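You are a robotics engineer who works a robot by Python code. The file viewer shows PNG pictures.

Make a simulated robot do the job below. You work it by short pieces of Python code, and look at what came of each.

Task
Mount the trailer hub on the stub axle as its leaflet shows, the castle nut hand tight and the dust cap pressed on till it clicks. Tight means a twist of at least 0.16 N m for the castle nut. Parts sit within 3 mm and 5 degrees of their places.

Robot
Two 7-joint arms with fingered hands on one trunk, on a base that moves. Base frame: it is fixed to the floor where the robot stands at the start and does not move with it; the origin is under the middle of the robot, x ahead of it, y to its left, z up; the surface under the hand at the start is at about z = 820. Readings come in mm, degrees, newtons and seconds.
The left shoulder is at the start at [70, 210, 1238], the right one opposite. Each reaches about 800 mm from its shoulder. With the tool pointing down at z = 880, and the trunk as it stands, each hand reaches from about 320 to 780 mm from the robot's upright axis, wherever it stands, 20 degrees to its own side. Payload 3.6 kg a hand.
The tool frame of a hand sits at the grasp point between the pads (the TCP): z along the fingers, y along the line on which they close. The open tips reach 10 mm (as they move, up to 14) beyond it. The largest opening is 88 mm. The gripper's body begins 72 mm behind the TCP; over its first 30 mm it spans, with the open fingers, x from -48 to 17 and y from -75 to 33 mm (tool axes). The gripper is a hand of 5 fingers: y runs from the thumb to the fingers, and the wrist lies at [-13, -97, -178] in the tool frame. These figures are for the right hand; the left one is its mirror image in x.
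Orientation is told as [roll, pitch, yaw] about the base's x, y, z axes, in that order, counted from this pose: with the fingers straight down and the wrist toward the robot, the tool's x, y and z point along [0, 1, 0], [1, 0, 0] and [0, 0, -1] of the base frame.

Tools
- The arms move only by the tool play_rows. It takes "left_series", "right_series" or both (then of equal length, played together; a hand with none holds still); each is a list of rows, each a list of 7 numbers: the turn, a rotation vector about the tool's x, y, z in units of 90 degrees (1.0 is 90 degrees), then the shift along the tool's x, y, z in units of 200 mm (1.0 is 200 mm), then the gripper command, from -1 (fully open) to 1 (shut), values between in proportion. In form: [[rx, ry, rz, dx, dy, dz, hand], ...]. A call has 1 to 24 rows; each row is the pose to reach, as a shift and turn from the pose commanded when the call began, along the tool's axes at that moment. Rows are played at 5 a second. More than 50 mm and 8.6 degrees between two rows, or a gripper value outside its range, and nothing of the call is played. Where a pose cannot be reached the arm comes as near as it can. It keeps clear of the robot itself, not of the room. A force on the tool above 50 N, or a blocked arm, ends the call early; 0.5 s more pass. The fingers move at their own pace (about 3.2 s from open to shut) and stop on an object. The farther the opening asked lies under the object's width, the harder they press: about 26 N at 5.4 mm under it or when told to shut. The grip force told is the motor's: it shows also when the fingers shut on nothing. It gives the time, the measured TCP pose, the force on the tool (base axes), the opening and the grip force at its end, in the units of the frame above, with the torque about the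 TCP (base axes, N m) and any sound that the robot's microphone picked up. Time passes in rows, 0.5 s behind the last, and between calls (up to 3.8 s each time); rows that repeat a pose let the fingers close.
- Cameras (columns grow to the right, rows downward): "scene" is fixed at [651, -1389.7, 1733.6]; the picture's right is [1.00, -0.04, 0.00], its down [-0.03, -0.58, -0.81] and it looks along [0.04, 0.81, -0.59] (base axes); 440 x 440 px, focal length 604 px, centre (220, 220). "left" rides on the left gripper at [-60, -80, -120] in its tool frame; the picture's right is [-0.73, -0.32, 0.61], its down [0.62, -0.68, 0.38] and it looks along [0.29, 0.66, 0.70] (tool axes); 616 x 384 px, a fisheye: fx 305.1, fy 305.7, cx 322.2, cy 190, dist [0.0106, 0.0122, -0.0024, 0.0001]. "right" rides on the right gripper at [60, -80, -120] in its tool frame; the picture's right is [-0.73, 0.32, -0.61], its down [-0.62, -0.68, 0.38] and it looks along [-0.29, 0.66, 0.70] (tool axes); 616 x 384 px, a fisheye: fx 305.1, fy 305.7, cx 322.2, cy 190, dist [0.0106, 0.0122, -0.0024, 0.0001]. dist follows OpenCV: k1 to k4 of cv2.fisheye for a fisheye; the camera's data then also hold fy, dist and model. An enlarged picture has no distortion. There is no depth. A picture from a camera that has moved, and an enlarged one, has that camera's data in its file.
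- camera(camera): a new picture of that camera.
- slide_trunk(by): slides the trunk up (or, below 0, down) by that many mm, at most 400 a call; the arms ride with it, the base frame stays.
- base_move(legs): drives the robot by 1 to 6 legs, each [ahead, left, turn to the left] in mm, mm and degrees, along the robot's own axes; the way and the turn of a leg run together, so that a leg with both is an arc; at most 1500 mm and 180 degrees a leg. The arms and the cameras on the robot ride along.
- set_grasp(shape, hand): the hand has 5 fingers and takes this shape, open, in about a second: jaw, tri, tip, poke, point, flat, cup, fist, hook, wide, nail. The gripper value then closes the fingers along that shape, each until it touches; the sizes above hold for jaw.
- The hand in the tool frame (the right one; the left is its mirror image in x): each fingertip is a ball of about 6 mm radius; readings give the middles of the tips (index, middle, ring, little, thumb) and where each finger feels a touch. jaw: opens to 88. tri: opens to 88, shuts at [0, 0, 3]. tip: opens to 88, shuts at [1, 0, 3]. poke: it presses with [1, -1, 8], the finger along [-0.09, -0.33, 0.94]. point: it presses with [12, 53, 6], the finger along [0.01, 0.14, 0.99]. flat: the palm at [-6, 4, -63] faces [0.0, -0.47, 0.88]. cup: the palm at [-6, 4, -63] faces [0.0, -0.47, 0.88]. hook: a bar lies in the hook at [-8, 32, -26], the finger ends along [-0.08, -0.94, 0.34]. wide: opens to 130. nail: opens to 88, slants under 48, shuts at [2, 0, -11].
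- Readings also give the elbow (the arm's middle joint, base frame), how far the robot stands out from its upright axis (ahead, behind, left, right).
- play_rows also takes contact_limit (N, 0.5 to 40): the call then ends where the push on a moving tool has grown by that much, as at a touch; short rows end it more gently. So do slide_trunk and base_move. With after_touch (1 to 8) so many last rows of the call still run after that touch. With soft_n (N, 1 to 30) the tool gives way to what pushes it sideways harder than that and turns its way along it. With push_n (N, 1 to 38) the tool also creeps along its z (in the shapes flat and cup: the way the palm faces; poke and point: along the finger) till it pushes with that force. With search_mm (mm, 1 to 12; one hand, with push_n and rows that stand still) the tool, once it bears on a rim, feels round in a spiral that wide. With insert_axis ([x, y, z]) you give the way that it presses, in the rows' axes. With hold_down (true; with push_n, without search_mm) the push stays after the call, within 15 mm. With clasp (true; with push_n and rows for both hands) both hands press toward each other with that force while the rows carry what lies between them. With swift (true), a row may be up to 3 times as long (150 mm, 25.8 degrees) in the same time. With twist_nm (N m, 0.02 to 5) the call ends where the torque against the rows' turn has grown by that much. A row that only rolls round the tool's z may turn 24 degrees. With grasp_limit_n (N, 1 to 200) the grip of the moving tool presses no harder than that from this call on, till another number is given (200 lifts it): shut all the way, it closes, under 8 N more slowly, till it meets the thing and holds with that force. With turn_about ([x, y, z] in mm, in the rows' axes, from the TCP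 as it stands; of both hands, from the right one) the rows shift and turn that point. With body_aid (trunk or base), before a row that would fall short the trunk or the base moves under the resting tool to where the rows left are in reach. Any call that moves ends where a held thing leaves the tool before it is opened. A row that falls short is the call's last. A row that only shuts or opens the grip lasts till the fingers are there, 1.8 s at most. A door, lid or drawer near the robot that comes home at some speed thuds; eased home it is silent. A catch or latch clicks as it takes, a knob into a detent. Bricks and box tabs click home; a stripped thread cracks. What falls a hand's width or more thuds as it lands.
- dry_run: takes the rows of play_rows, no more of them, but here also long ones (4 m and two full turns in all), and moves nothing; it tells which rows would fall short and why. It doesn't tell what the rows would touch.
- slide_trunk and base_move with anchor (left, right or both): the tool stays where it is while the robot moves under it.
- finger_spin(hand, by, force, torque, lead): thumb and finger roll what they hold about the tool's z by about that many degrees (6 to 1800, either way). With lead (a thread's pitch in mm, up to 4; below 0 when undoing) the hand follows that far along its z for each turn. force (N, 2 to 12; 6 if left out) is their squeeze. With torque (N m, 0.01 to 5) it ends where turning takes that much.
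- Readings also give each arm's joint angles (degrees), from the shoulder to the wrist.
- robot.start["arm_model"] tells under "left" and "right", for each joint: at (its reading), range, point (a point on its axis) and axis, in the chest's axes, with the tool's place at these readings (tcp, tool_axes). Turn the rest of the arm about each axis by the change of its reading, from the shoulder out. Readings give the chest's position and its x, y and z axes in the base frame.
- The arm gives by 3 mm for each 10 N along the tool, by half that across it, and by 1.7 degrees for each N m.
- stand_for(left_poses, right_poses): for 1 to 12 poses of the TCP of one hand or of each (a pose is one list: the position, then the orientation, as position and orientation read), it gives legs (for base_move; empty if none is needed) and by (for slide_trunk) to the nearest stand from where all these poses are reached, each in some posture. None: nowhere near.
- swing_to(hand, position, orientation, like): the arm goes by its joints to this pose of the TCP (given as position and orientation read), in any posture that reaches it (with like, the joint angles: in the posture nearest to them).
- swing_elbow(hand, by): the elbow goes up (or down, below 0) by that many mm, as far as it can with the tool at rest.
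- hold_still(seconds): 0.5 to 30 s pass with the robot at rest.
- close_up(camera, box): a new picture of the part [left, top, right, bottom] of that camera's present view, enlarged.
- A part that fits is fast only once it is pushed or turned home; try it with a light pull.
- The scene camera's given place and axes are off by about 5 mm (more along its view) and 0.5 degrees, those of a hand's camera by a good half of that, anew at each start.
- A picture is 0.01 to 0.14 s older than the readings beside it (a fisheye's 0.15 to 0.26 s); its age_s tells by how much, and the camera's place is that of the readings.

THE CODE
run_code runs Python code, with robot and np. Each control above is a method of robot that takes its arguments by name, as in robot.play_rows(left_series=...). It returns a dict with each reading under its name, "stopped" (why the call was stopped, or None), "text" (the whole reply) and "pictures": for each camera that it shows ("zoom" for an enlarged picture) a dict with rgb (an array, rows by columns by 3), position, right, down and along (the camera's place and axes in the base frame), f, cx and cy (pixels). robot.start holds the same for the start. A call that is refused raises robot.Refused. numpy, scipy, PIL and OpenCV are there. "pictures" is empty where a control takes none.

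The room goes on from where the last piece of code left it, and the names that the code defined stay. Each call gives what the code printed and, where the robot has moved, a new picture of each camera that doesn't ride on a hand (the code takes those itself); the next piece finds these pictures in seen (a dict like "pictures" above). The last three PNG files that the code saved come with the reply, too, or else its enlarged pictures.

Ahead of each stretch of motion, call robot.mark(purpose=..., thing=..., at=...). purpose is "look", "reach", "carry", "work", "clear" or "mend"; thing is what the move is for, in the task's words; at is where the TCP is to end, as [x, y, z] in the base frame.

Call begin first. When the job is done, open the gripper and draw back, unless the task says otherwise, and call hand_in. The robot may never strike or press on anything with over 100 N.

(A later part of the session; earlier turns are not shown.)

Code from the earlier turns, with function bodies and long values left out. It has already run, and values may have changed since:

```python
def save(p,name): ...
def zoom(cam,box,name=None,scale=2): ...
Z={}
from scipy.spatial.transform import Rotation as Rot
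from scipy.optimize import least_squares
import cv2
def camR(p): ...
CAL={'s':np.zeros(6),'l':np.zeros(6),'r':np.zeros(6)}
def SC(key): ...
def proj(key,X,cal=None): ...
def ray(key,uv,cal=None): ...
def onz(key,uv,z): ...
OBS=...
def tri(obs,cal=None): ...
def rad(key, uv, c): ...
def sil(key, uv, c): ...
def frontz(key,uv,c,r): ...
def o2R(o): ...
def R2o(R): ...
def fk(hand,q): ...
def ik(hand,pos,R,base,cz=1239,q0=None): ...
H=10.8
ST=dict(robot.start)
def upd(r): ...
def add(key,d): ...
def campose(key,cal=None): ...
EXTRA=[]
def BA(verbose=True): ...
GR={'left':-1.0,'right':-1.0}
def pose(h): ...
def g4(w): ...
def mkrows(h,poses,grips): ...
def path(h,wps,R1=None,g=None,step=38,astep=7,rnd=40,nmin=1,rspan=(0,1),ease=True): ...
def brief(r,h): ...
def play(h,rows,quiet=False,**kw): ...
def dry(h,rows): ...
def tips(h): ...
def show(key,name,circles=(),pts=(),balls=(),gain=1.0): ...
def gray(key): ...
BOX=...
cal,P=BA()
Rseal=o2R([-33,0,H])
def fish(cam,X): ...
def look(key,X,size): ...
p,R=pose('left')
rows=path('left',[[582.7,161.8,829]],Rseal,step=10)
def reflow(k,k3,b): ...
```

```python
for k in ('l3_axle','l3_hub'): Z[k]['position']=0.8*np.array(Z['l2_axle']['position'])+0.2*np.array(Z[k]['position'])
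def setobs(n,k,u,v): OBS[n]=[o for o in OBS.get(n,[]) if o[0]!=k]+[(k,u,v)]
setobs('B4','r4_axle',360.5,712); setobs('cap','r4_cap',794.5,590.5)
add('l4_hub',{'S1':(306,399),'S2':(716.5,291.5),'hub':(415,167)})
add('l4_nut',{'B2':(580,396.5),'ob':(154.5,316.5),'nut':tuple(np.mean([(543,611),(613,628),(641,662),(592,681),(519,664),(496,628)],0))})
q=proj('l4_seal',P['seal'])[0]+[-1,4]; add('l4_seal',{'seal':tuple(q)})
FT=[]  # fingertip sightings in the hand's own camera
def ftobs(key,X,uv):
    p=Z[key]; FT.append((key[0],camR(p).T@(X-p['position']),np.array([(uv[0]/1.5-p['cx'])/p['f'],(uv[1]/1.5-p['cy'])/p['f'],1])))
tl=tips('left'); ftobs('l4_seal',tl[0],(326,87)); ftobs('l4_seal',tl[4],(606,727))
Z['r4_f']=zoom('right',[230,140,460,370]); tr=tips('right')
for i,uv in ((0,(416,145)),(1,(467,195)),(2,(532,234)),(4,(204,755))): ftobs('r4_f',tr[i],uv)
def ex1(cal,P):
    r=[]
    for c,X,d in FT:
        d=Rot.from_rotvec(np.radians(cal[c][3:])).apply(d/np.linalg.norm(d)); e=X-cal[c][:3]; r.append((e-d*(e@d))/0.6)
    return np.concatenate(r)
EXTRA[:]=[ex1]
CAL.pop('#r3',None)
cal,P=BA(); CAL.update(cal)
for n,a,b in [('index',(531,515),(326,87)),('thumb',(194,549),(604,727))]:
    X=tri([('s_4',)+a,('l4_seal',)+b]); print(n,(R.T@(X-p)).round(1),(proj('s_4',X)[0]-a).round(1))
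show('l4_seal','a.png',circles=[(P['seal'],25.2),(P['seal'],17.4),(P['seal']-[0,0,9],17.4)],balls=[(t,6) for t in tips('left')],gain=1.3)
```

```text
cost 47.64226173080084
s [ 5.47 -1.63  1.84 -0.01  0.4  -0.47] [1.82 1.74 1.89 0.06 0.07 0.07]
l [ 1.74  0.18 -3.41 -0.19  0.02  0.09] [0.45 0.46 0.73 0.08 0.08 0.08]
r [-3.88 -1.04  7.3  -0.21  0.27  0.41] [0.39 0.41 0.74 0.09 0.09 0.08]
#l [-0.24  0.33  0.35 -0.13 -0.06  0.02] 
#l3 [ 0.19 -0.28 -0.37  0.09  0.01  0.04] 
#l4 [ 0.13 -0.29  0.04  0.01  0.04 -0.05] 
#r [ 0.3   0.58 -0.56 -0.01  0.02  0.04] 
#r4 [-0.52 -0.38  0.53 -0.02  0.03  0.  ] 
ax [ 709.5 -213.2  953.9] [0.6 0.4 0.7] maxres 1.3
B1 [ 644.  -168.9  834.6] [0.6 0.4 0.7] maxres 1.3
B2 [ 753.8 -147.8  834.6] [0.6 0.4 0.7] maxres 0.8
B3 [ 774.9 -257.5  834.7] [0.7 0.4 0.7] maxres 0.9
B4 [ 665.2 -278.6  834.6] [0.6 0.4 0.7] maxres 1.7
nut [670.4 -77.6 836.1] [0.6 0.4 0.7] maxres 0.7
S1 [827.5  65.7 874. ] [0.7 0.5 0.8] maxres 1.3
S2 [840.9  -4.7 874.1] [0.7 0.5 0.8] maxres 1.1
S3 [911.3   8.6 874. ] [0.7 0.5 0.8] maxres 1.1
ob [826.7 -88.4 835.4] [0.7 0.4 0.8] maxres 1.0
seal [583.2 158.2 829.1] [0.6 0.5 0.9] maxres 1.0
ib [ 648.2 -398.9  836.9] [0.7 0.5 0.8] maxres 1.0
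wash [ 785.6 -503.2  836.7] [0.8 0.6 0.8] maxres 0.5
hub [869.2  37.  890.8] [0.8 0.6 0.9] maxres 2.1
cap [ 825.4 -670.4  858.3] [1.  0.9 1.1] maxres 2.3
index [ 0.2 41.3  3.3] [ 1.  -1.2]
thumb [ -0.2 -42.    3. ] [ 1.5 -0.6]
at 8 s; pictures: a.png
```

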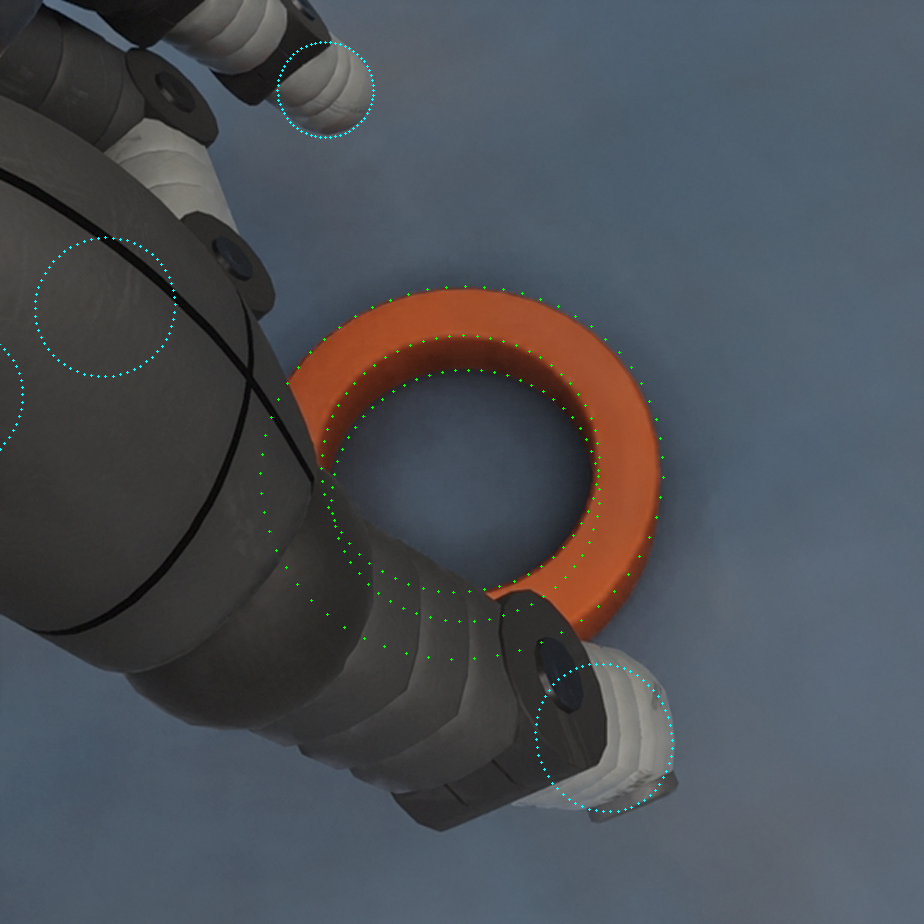

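```python
U=np.array([np.cos(np.radians(H)),np.sin(np.radians(H)),0]); V=np.array([-U[1],U[0],0]); ZZ=np.array([0,0,1.])
tg=P['seal']+3*V+0.5*U; tg[2]=830.2
robot.mark(purpose='reach',thing='seal',at=tg.round().tolist())
r=play('left',path('left',[tg],Rseal,step=10),contact_limit=3)
```

```text
clock: 9.4
left_position: [583.5, 161.7, 830.7]
left_orientation: [-33.1, 0.1, 10.9]
left_wrist_force: [-0.5, 0.4, -0.2]
left_wrist_torque: [-0.01, -0.01, 0.05]
left_opening: 71.5
left_gripper_force: 0.1
left_shape: tip
left_fingertips: [[0.2, 40.8, 2.7], [7.4, -3.1, -39.8], [20.9, -5.5, -46.2], [31.0, -6.8, -52.9], [0.2, -42.2, 3.0]]
left_joint angles: [39.2, 79.8, -82.8, 88.5, 165.1, -17.9, -53.8]
left_elbow: [255.9, 223.5, 1173.3]
left joints allow a turn about the tool's z of: [60.0, 0.0]
chest position: [233.3, -297.6, 1238.3]
at 9 s; pictures: scene
```

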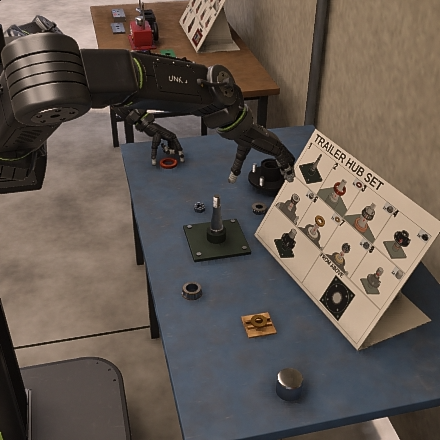

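```python
def rel(h,ds,g=None):
    p,R=pose(h); return mkrows(h,[(p+np.array(d,float),R) for d in ds],[GR[h] if g is None else g]*len(ds))
r=play('left',rel('left',[[0,0,-0.7]]*6,g=g4(40)),grasp_limit_n=12)
look('l5_seal',P['seal'],170); show('l5_seal','a.png',circles=[(P['seal'],25.2),(P['seal'],17.4),(P['seal']-[0,0,9],17.4)],balls=[(t,6) for t in tips('left')[[0,4]]],gain=1.3)
look('s_5',P['seal']+[0,10,20],74); show('s_5','b.png',circles=[(P['seal'],25.3)],gain=1.3)
```

```text
clock: 11.6
left_position: [583.6, 162.8, 830.6]
left_orientation: [-33.1, 0.1, 10.9]
left_wrist_force: [0.7, 0.5, 0.9]
left_mean force: [0.21, -0.12, 0.29]
left_wrist_torque: [-0.01, -0.03, 0.0]
left_opening: 44.1
left_gripper_force: 12.3
left_shape: tip
left_fingertips: [[-0.4, 27.3, 3.5], [6.9, -2.0, -49.3], [21.1, -5.8, -53.9], [30.7, -6.6, -59.5], [-0.3, -30.7, 2.6]]
left_touch: [[-0.5, 23.4, 4.0], -, -, -, [0.5, -27.3, 2.6]]
left_joint angles: [38.9, 79.7, -82.6, 88.2, 165.2, -18.0, -54.0]
left_elbow: [255.9, 223.5, 1173.3]
left joints allow a turn about the tool's z of: [60.0, 0.0]
chest position: [233.3, -297.7, 1238.3]
at 12 s; pictures: scene, a.png, b.png
```

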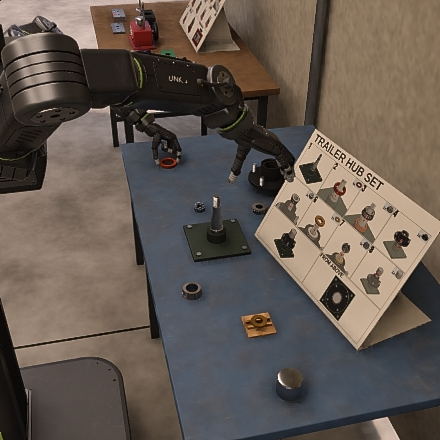

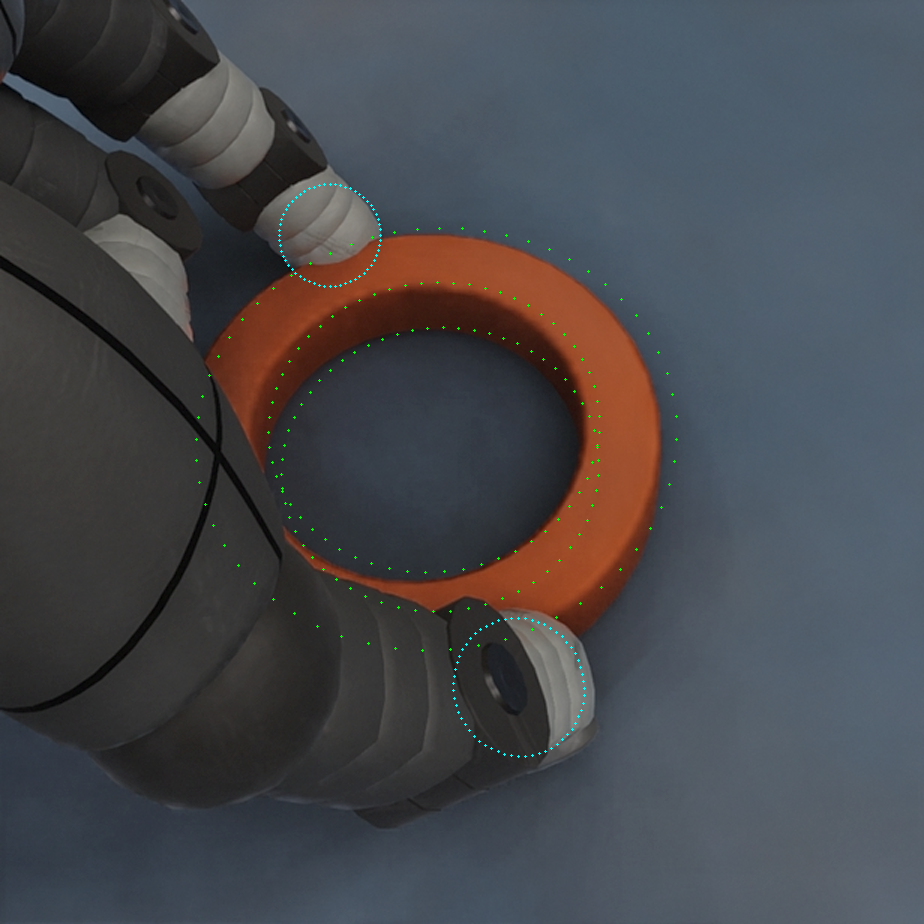

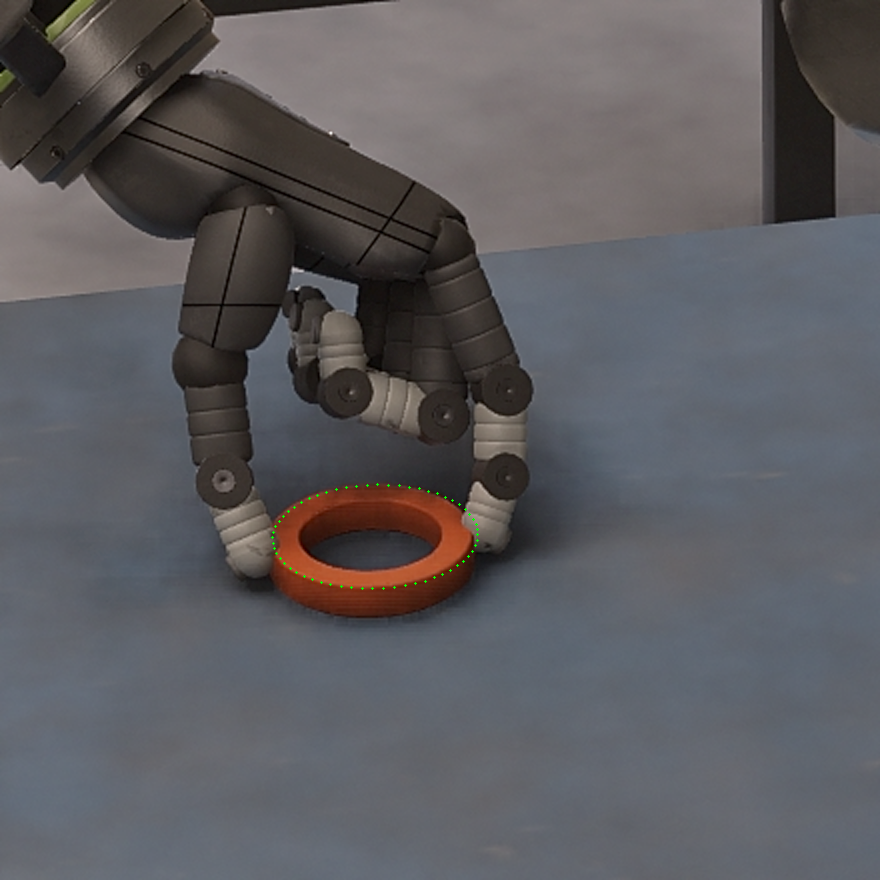

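```python
AX=P['ax'].copy(); T0=820.1
p,R=pose('left')
tg=AX+1.5*U+2.5*V; tg[2]=976
rows=path('left',[p+[0,0,60],[660,-70,1010],tg+[0,0,34],tg],Rseal,rnd=60,step=34)
dry('left',rows)
```

```text
17 every row is in reach
left fingertips at the last pose, as now bent (base frame): [[736.0, -208.0, 974.0], [702.0, -179.0, 1014.0], [695.0, -166.0, 1010.0], [693.0, -155.0, 1009.0], [679.0, -218.0, 974.0]]
at 12 s; pictures: scene
```

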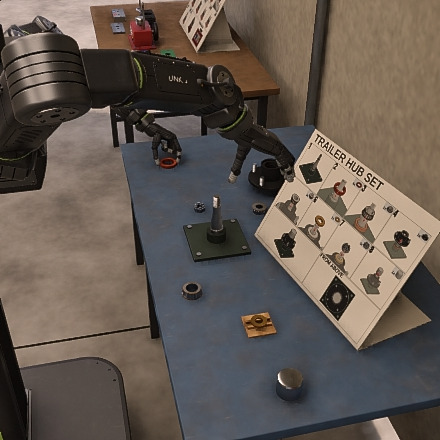

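```python
robot.mark(purpose='carry',thing='seal',at=[710,-210,864])
r=play('left',rows)
p,R=pose('left'); c=p-1.5*U-2.5*V-[0,0,1.3]
look('l6_a',c,190); show('l6_a','a.png',circles=[(c,25.2),(c,17.4),(AX,7)],gain=1.3)
look('s_6',AX,74); show('s_6','b.png',circles=[(c,25.2),(c,17.4),(AX,7)],gain=1.3)
look('r6_a',AX,80); show('r6_a','c.png',circles=[(c,25.2),(c,17.4),(AX,7)],gain=1.3)
```

```text
clock: 16.4
left_position: [711.0, -211.2, 977.9]
left_orientation: [-33.1, 0.0, 10.8]
left_wrist_force: [-0.5, -0.4, 0.1]
left_wrist_torque: [0.0, 0.01, 0.01]
left_opening: 44.0
left_gripper_force: 11.9
left_shape: tip
left_fingertips: [[-0.4, 27.3, 3.5], [7.0, -2.5, -50.6], [20.6, -4.8, -54.7], [31.0, -4.4, -58.9], [-0.3, -30.7, 2.6]]
left_touch: [[0.3, 24.0, 4.2], -, -, -, [0.0, -27.6, 1.9]]
left_joint angles: [54.5, 37.8, -72.9, 118.5, 30.6, -60.6, 92.3]
left_elbow: [440.4, 122.8, 1096.3]
left joints allow a turn about the tool's z of: [50.0, -150.0]
chest position: [233.7, -299.9, 1237.0]
at 16 s; pictures: scene, a.png, b.png, c.png
```

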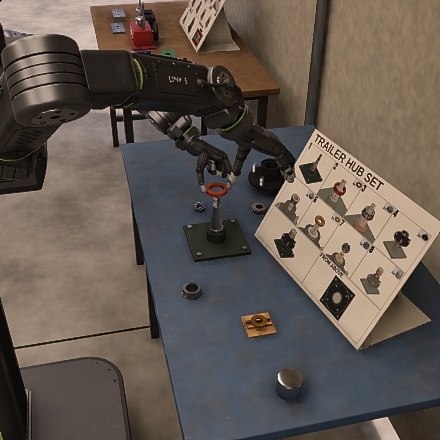

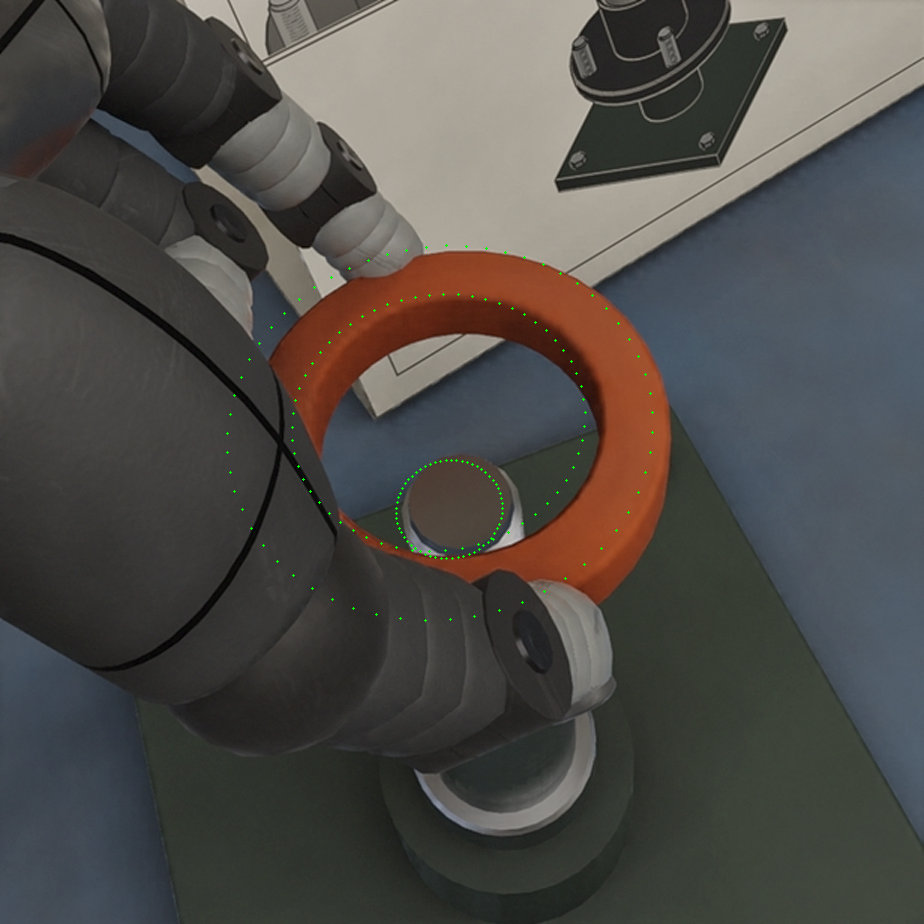

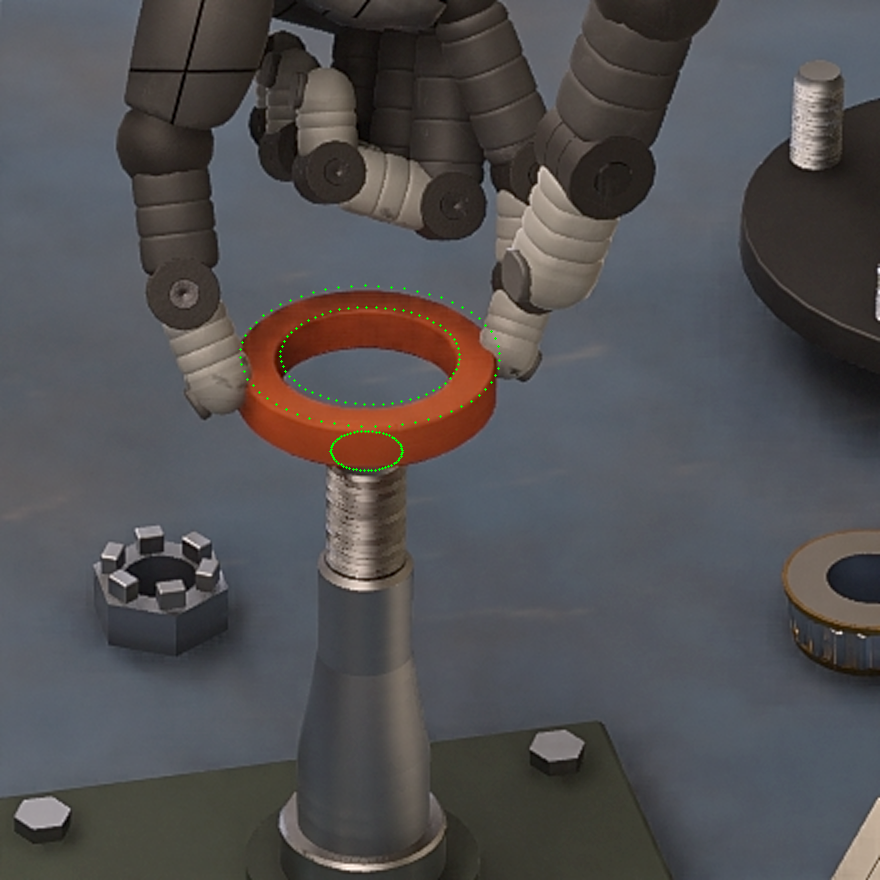

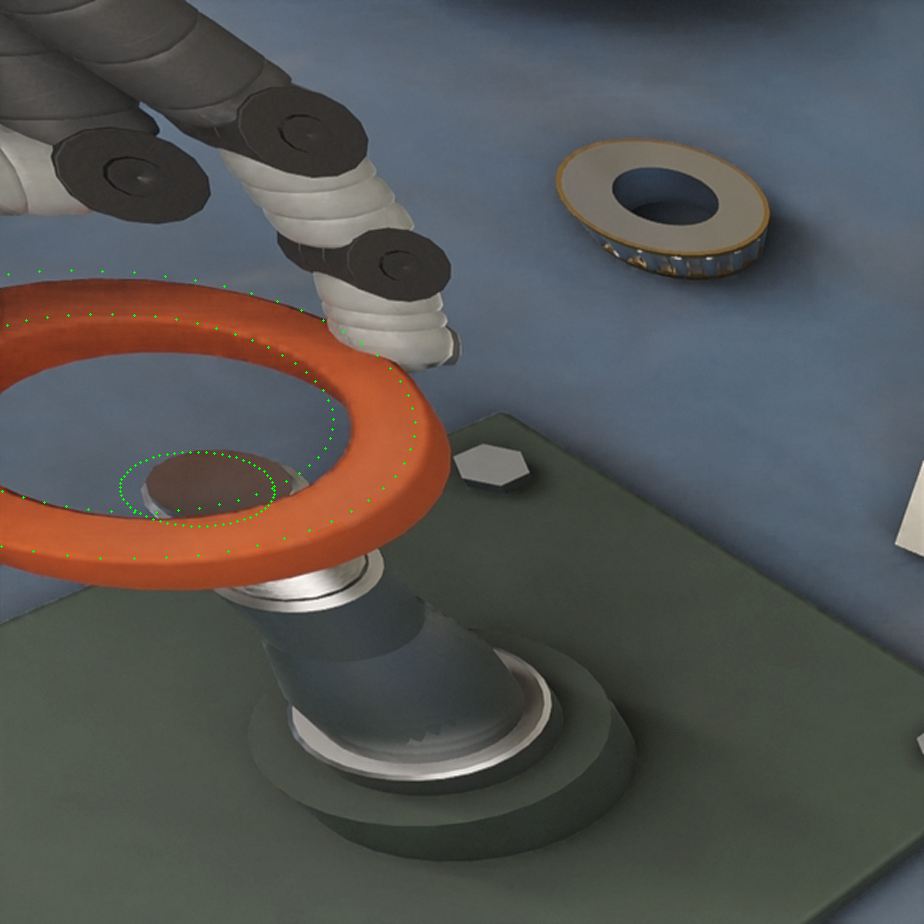

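```python
r=play('left',rel('left',[[0,1.5,-8],[0,1.8,-25],[0,1.8,-45],[0,1.8,-64],[0,1.8,-80],[0,1.8,-92],[0,1.8,-99]]))
p,R=pose('left'); c=np.array([AX[0],AX[1],877.3])
def az(z): return np.array([AX[0],AX[1],z])
cs=[(c,25.2),(c,17.4),(AX,6.7),(az(T0+34),24)]
look('l7_a',c+[0,0,25],230); show('l7_a','a.png',circles=cs,gain=1.3)
look('s_7',c,74); show('s_7','b.png',circles=cs,gain=1.3)
look('r7_a',c,80); show('r7_a','c.png',circles=cs,gain=1.3)
```

```text
clock: 18.2
left_position: [708.4, -210.3, 876.4]
left_orientation: [-33.1, -0.1, 10.8]
left_wrist_force: [-0.4, 0.3, 0.3]
left_wrist_torque: [0.02, -0.04, -0.01]
left_opening: 44.0
left_gripper_force: 11.6
left_shape: tip
left_fingertips: [[-0.4, 27.3, 3.5], [7.0, -2.5, -50.6], [20.6, -4.8, -54.7], [31.0, -4.4, -58.9], [-0.3, -30.7, 2.6]]
left_touch: [[-0.3, 23.7, 4.1], -, -, -, [0.3, -27.3, 1.8]]
left_joint angles: [44.3, 35.7, -76.5, 107.7, 18.7, -48.4, 92.9]
left_elbow: [419.2, 111.0, 1052.3]
left joints allow a turn about the tool's z of: [340.0, -160.0]
chest position: [234.6, -299.8, 1237.7]
at 18 s; pictures: scene, a.png, b.png, c.png
```

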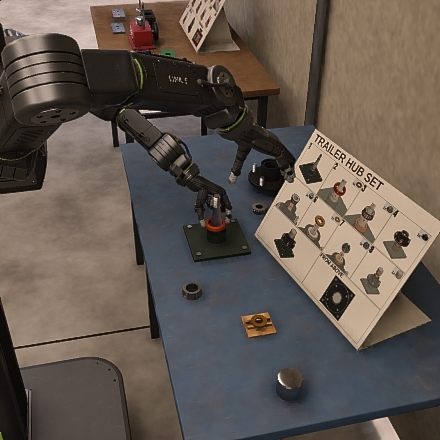

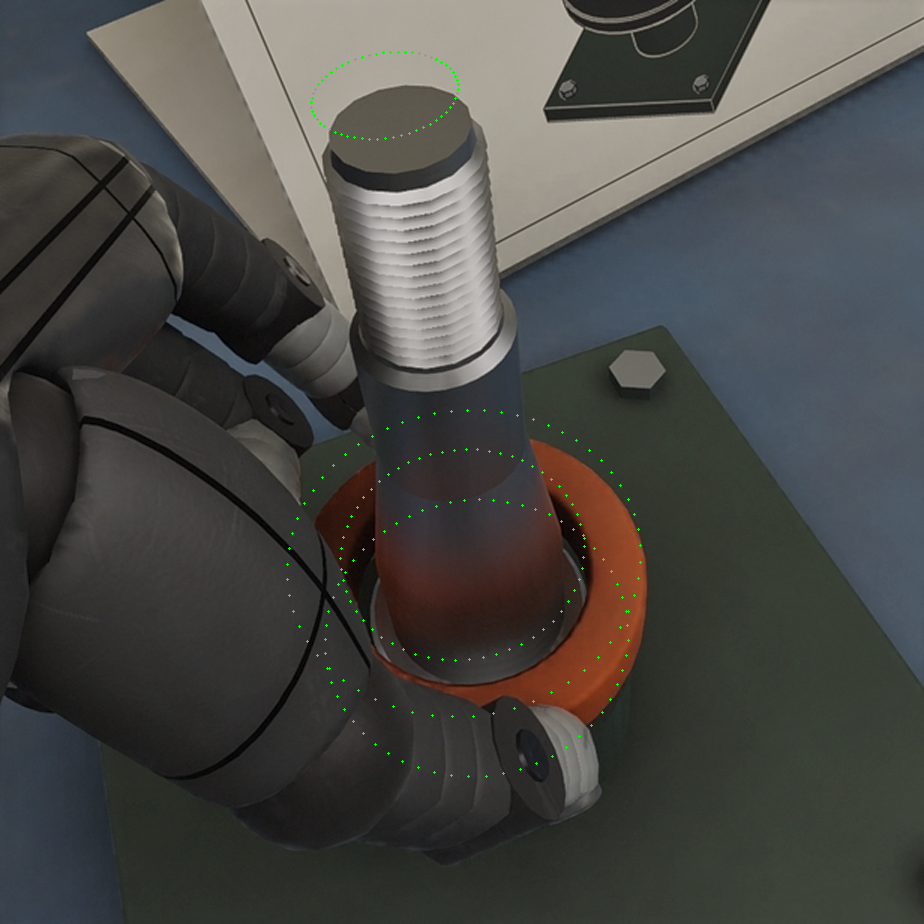

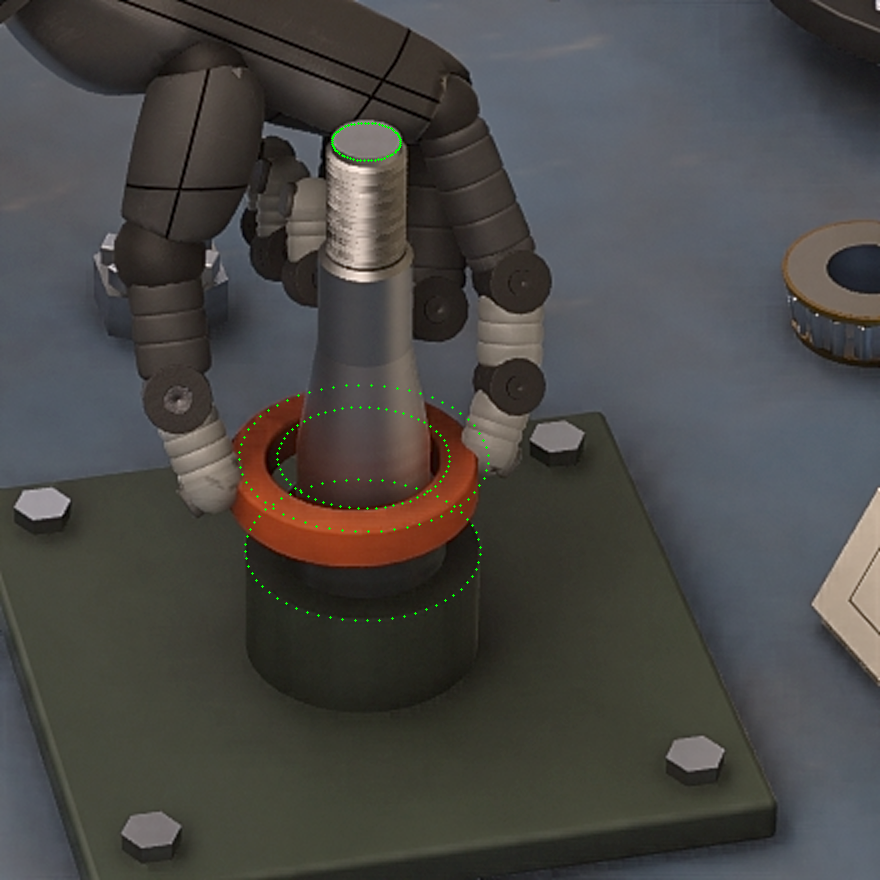

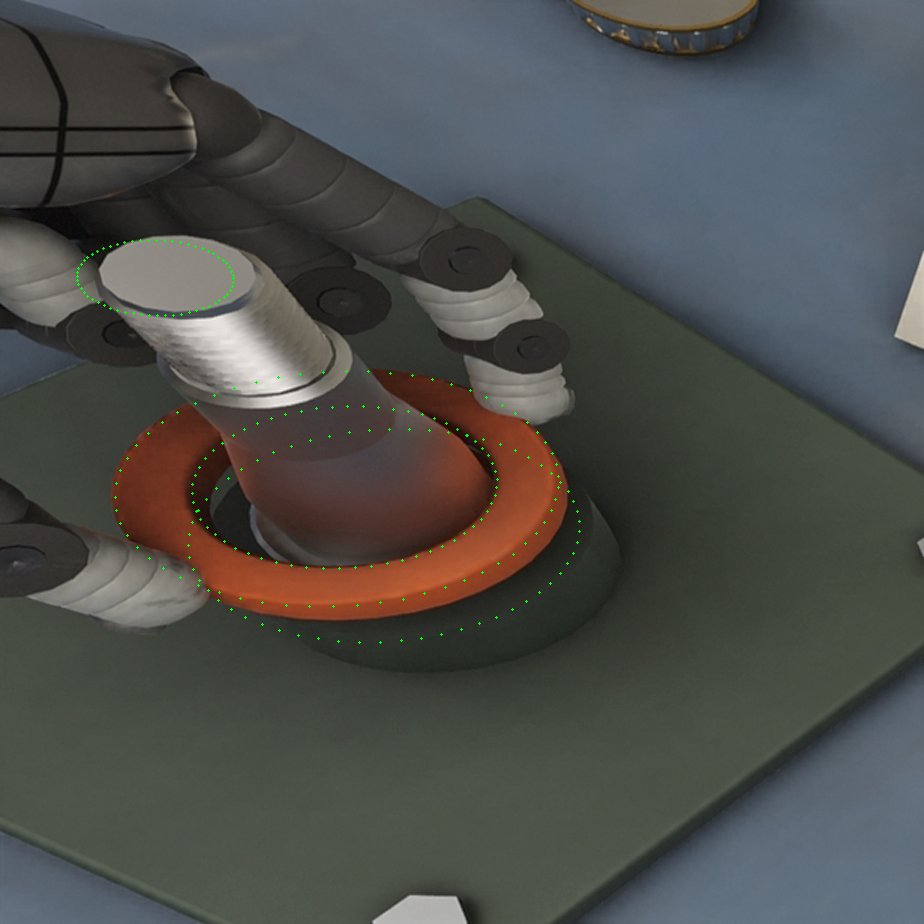

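```python
def fitobj(c0,circ,pts=(),fixed=(),tilt=3.0,sil_=(),verbose=True,rfree=0.01):
    # circ: (key,r,dz,points) on the held part; fixed: (key,r,z,points) on the axle; pts: (key,X,uv)
    sts=sorted({'#'+x[0].split('_')[0] for x in list(circ)+list(pts)+list(fixed) if x[0][0]!='s'})
    a=np.linspace(0,2*np.pi,721); C=np.c_[np.cos(a),np.sin(a),0*a]
    rs=sorted({(x[1],x[2]) for x in circ})
    def un(x):
        cal=dict(CAL); cal.update({s:x[5+6*i:11+6*i] for i,s in enumerate(sts)}); return x[:3],Rot.from_rotvec(np.radians([x[3],x[4],0])).as_matrix(),cal,dict(zip(rs,x[5+6*len(sts):]))
    def cd(k,X,q,cal):
        e=proj(k,X,cal); out=[]
        for uv in q:
            i=np.argmin(((e[:-1]-uv)**2).sum(1)); t=e[i+1]-e[i]; t/=np.linalg.norm(t); d=np.array(uv)-e[i]; out.append(d[0]*t[1]-d[1]*t[0])
        return np.array(out)/1.5
    def f(x):
        c,Rt,cal,dr=un(x); r=[(c-c0)/20,x[3:5]/tilt,x[5+6*len(sts):]/rfree]
        for s in sts: r.append(cal[s]/np.array([2,2,2,.25,.25,.25]))
        for k,rr,dz,q in circ: r.append(cd(k,c+((rr+dr[rr,dz])*C+[0,0,dz])@Rt.T,q,cal))
        for k,rr,z,q in fixed: r.append(cd(k,az(z)+rr*C,q,cal))
        for k,X,uv in pts: r.append((proj(k,X,cal)[0]-uv)/1.5)
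        return np.concatenate(r)
    s=least_squares(f,np.r_[c0,0,0,np.zeros(6*len(sts)+len(rs))],diff_step=None); c,Rt,cal,dr=un(s.x)
    sd=np.sqrt(np.diag(np.linalg.inv(s.jac.T@s.jac)))
    CAL.update(cal)
    if verbose:
        print('centre',c.round(2),'off axle',(c-AX)[:2].round(2),'sd',sd[:5].round(2),'tilt',s.x[3:5].round(1),'rms',np.sqrt(2*s.cost/len(s.fun)).round(2),{k:round(v,2) for k,v in dr.items()})
        for st in sts:
            k=[k for k in Z if k.split('_')[0]==st[1:]][0]; print(st,'true-read',(camR(Z[k])@cal[st][:3]).round(1),(camR(Z[k])@cal[st][3:]).round(2))
    return c
c=fitobj(az(877),[('l7_a',17.4,0,[(553,491),(580,527),(591,572),(580,622),(545,663),(480,685),(420,683),(375,657)]),('l7_a',25,-.5,[(535,440),(600,477),(637,530)]),
 ('s_7',17.4,0,[(267,460),(442,462),(300,498),(355,509),(410,496),(297,424)]),
 ('r7_a',17.4,0,[(190,503),(221,440),(230,548),(330,567),(420,551),(496,480),(470,431)]),('r7_a',25,-.5,[(112,495),(150,428),(380,371),(470,390)])],
 pts=[('l7_a',AX,(401,128)),('l7_a',P['B3'],(637,369)),('r7_a',AX,(178,271))],fixed=[('r7_a',24,T0+10,[(420,672),(621,555),(560,632)])],rfree=.3)
```

```text
centre [ 707.45 -212.75  876.72] off axle [-2.04  0.48] sd [0.13 0.2  0.26 0.6  0.6 ] tilt [-2.6 -0.5] rms 1.01 {(17.4, 0): np.float64(0.41), (25, -0.5): np.float64(0.5)}
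#l7 true-read [-0.8  0.9  4.3] [-0.07  0.08  0.18]
#r7 true-read [-1.5  1.1  0.7] [-0.28  0.05  0.09]
at 18 s; pictures: none, as the robot has not moved
```

```python
r=play('left',rel('left',[[1.8,-.3,-1],[2,-.3,-3],[2,-.3,-6],[2,-.3,-9],[2,-.3,-11.5],[2,-.3,-13.5],[2,-.3,-15]]),contact_limit=3)
c=az(T0+43); cs=[(c,25.2),(c,17.4),(AX,6.7)]
look('l8_a',c+[0,0,25],230); show('l8_a','a.png',gain=1.3)
look('s_8',c,74); show('s_8','b.png',circles=cs,gain=1.3)
```

```text
clock: 19.9
left_position: [710.9, -209.9, 867.7]
left_orientation: [-33.0, -0.1, 10.8]
left_wrist_force: [-0.5, -2.2, -0.5]
left_wrist_torque: [-0.03, 0.0, -0.01]
left_opening: 44.0
left_gripper_force: 12.0
left_shape: tip
left_fingertips: [[0.0, 26.4, 2.8], [7.0, -2.5, -50.6], [20.6, -4.8, -54.7], [31.0, -4.4, -58.9], [-0.7, -31.4, 3.6]]
left_touch: [[-1.4, 23.3, 2.8], -, -, -, [-1.8, -26.0, 1.8]]
left_joint angles: [43.6, 35.2, -76.5, 106.0, 18.1, -47.1, 92.6]
left_elbow: [413.9, 106.4, 1049.4]
left joints allow a turn about the tool's z of: [340.0, -160.0]
chest position: [234.3, -300.1, 1239.7]
stopped in row 6 (left hand): the force on the tool changed by as much as was asked; the commanded pose now lies on the row's line, as far along as the tool got
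at 20 s; pictures: scene, a.png, b.png
```

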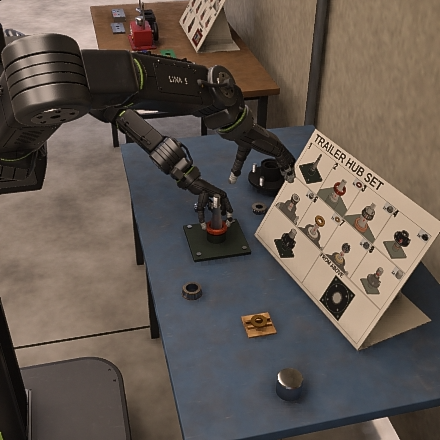

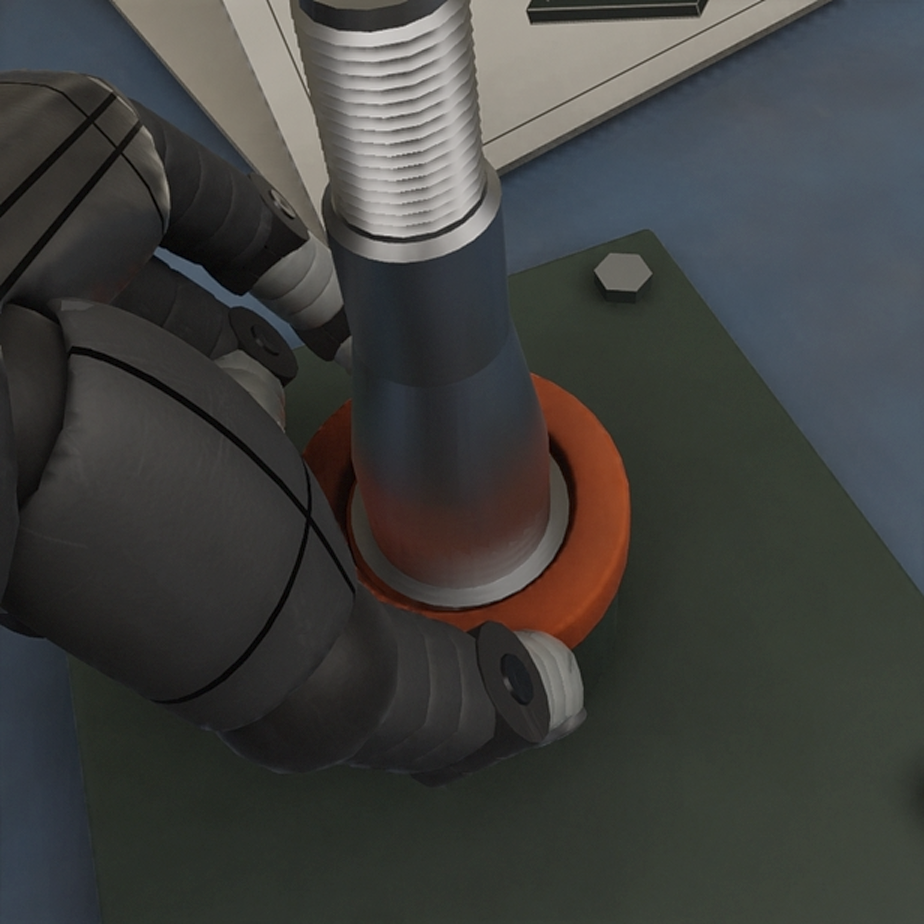

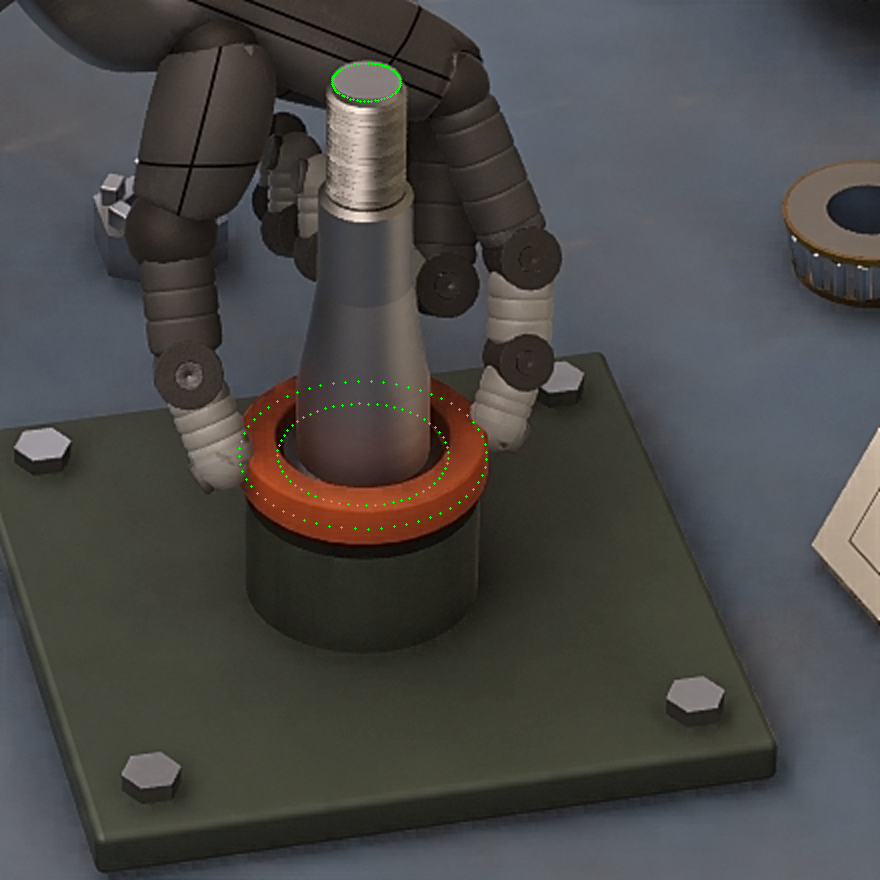

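```python
r=play('left',rel('left',[[-.2,-.6,-1],[-.2,-.7,-2.5],[-.2,-.7,-3.7],[-.2,-.7,-4.7]]),contact_limit=5)
look('l8_a',c+[0,0,25],230); show('l8_a','a.png',gain=1.3)
look('s_8',c,74); show('s_8','b.png',circles=cs,gain=1.3)
```

```text
clock: 21.1
left_position: [711.8, -211.0, 864.7]
left_orientation: [-33.0, -0.2, 10.8]
left_wrist_force: [-0.5, -0.8, 0.0]
left_wrist_torque: [0.01, 0.01, 0.02]
left_opening: 44.0
left_gripper_force: 12.1
left_shape: tip
left_fingertips: [[0.0, 26.4, 2.8], [7.0, -2.5, -50.6], [20.6, -4.8, -54.7], [31.0, -4.4, -58.9], [-0.7, -31.4, 3.6]]
left_touch: [[-0.9, 23.0, 3.1], -, -, -, [0.3, -27.2, 2.1]]
left_joint angles: [43.2, 34.9, -76.5, 105.5, 17.7, -46.7, 92.6]
left_elbow: [416.5, 107.5, 1050.7]
left joints allow a turn about the tool's z of: [340.0, -160.0]
chest position: [234.3, -299.6, 1239.8]
at 21 s; pictures: scene, a.png, b.png
```

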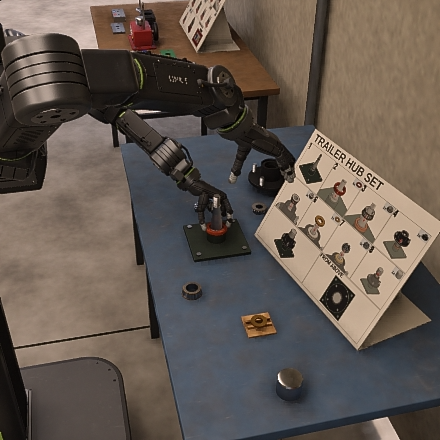

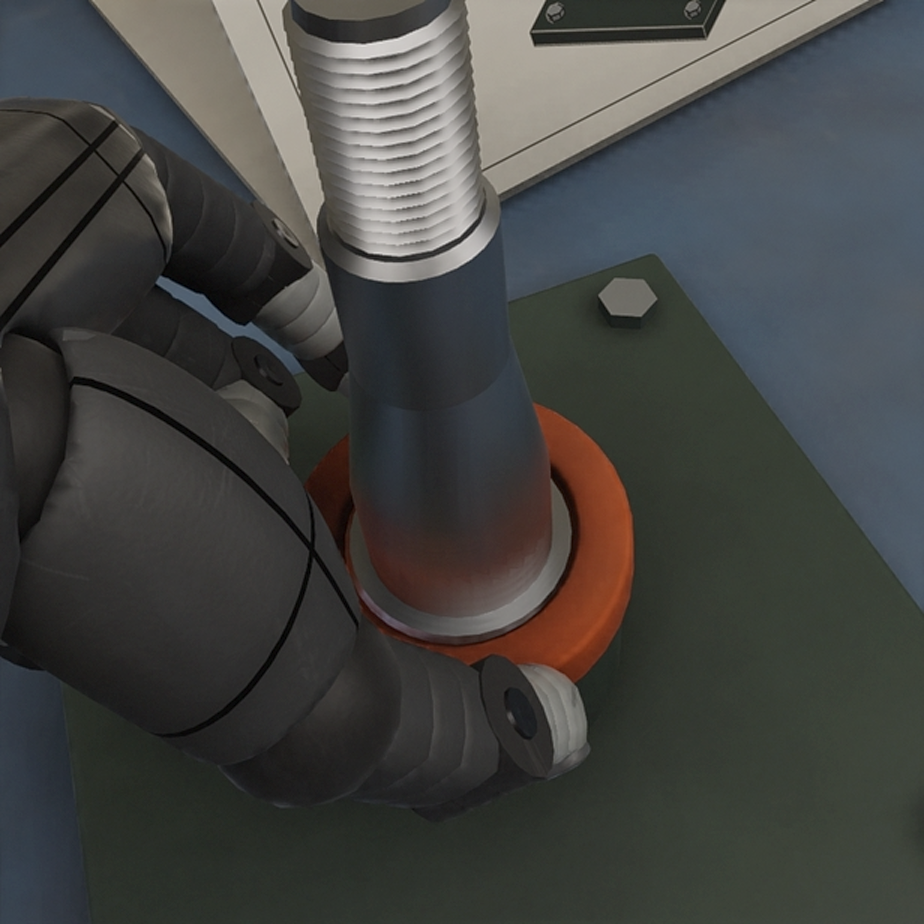

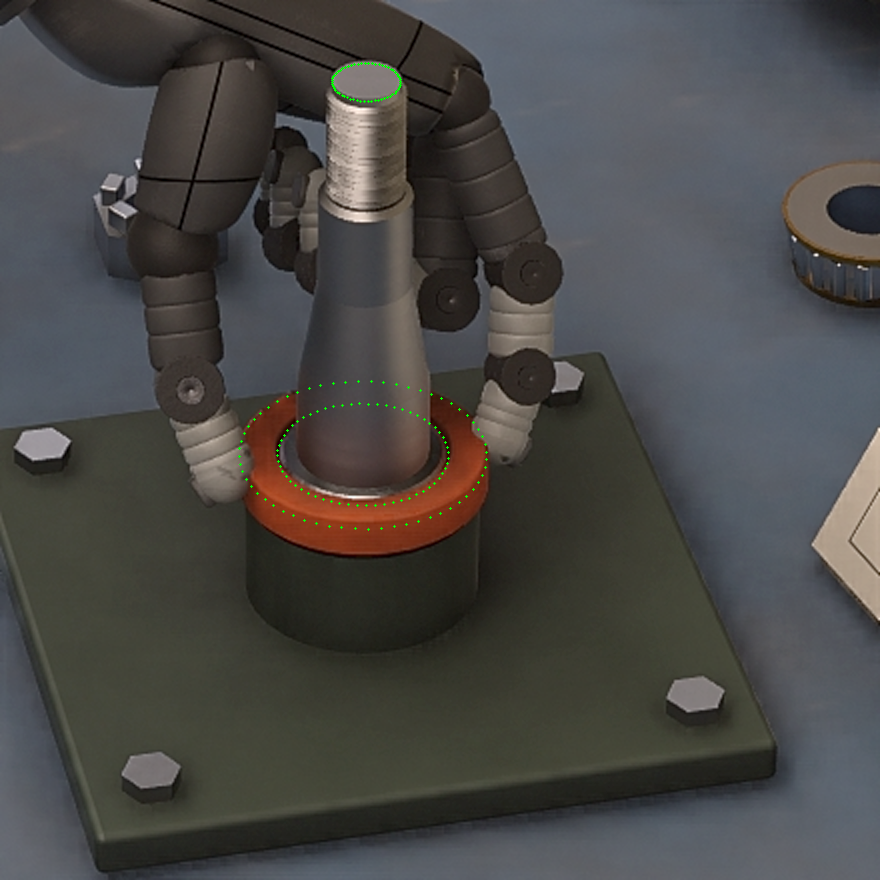

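```python
robot.mark(purpose='clear',thing='seal',at=[690,-40,1010])
r=play('left',rel('left',[[0,0,-1]]*1)+rel('left',[[0,0,-1]]*3,g=g4(62)),quiet=True)
print(r['left_opening'],r['left_wrist_force'],r['stopped'])
p,R=pose('left')
rows=path('left',[p+45*V+[0,0,60],[690,-40,1010]],o2R([0,0,H]),g=g4(80),rspan=(0.3,1))
r=play('left',rows)
look('s_8',c,74); show('s_8','b.png',circles=cs,gain=1.3)
Rib=o2R([33,0,H])
dry('right',mkrows('right',[(np.array(x,float),Rib) for x in ([648,-402,950],[648,-402,832],[648,-402,900],[709,-216,1000],[709,-216,875])],[-1]*5))
base=(234,-299,11.1)
qm=np.array([50,40,-80,110,20,-50,90.])*[1,1,-1,1,-1,1,-1]
for s in ([50,40,-80,110,20,-50,90],qm,[50,40,80,110,-20,50,-90]):
    for x in ([648,-402,900],[709,-216,980]):
        q,e,el=ik('right',x,Rib,base,q0=np.array(s,float)); print(x,q.round(),round(e,1),el.round())
```

```text
64.2 [0.1, 0.7, -1.0] None
clock: 26.0
left_position: [690.8, -39.4, 1010.3]
left_orientation: [0.1, 0.3, 10.7]
left_wrist_force: [-0.7, 0.0, -0.2]
left_wrist_torque: [0.0, 0.02, -0.05]
left_opening: 78.1
left_gripper_force: 0.1
left_shape: tip
left_fingertips: [[-0.4, 46.1, 2.6], [7.7, -3.0, -40.0], [20.9, -5.8, -45.9], [30.4, -7.5, -52.3], [0.4, -47.0, 1.8]]
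left_joint angles: [75.1, 53.8, -82.5, 123.0, 45.4, -77.9, 71.7]
left_elbow: [411.6, 184.7, 1189.9]
left joints allow a turn about the tool's z of: [140.0, -100.0]
chest position: [235.4, -299.6, 1239.1]
5 right hand would fall short: row 2, 3, 4, 5 (row 2: joint 1, 7 at its end (1 is at the shoulder); short by 74.0 mm and 0.0 degrees; another posture of the arm reaches the last pose; with body_aid the robot looks for a place from which the rows are in reach)
right fingertips at the last pose, as now bent (base frame): [[756.0, -201.0, 877.0], [759.0, -212.0, 868.0], [761.0, -225.0, 863.0], [763.0, -245.0, 870.0], [659.0, -224.0, 874.0]]
[648, -402, 900] [  6.  72. -42. 130.  28. -32.  79.] 0.0 [ 100. -495. -113.]
[709, -216, 980] [ 64.  42. -84. 120.  32. -56. 100.] 0.0 [ 291. -394. -104.]
[648, -402, 900] [ 102.  -23.  147.  127.  -42.  -81. -110.] 23.1 [ 354. -105.   40.]
[709, -216, 980] [106. -23. 147.  97. -59. -81. -81.] 121.6 [ 351. -105.   57.]
[648, -402, 900] [ -10.   61.  -21.  130. -142.   39. -120.] 0.0 [  66. -473. -160.]
[709, -216, 980] [  67.   42.  -87.  120. -148.   54.  -78.] 0.0 [ 295. -395.  -94.]
at 26 s; pictures: scene, b.png
```

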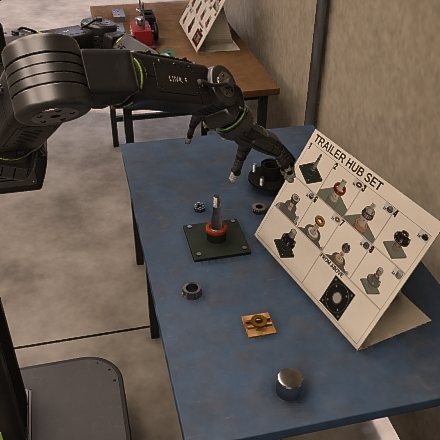

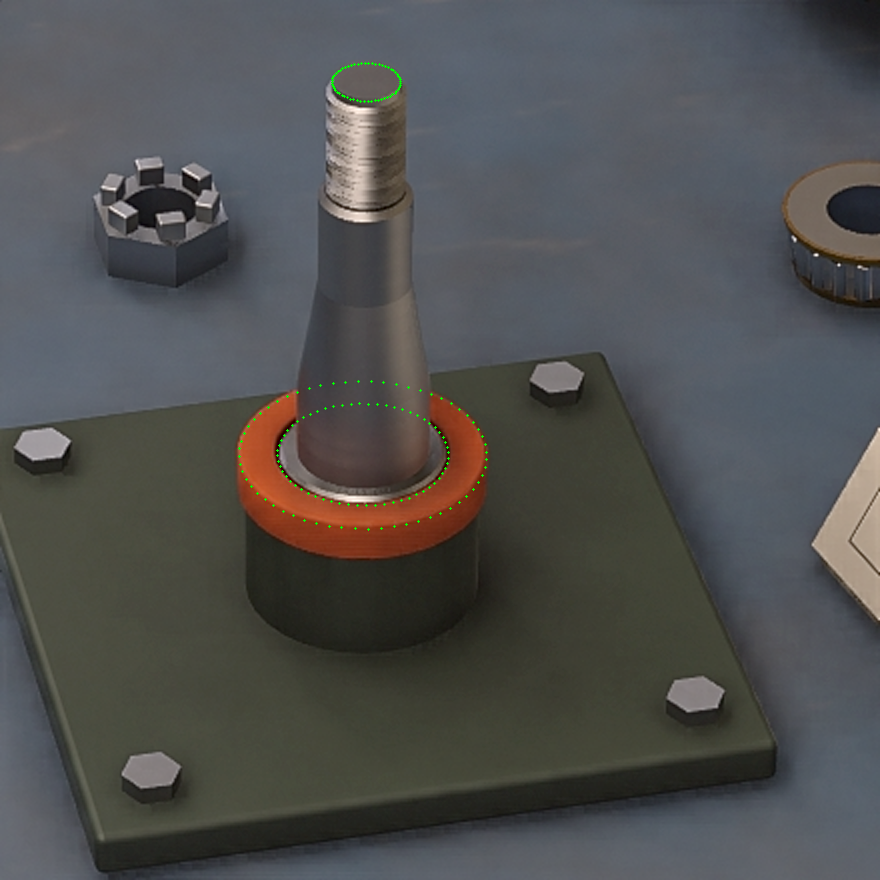

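```python
Rb=Rot.from_euler('z',11.1,degrees=True).as_matrix(); cb=np.array([234,-299,1239.])
q0=np.array(ST['right_joint angles'])
for x in ([648,-402,900],):
    q1,e,el=ik('right',x,Rib,base,q0=np.array([30,65,-60,125,20,-40,90.])); print(q1.round())
    for t in np.linspace(0,1,11):
        a,b,el=fk('right',q0+(q1-q0)*t); print((Rb@a+cb).round(),R2o(Rb@b).round())
```

```text
[  6.  72. -42. 130.  28. -32.  79.]
[ 772. -466. 1165.] [ 0. -0. 11.]
[ 774. -504. 1144.] [ 2. -1.  7.]
[ 772. -533. 1117.] [ 4. -2.  5.]
[ 765. -552. 1086.] [ 7. -1.  2.]
[ 755. -561. 1053.] [ 9. -1.  1.]
[ 742. -559. 1018.] [12. -0.  1.]
[ 727. -545.  985.] [16.  0.  1.]
[ 710. -522.  955.] [20.  1.  2.]
[ 692. -489.  930.] [24.  1.  5.]
[ 671. -448.  911.] [28.  1.  7.]
[ 648. -402.  900.] [33.  0. 11.]
at 26 s; pictures: none, as the robot has not moved
```

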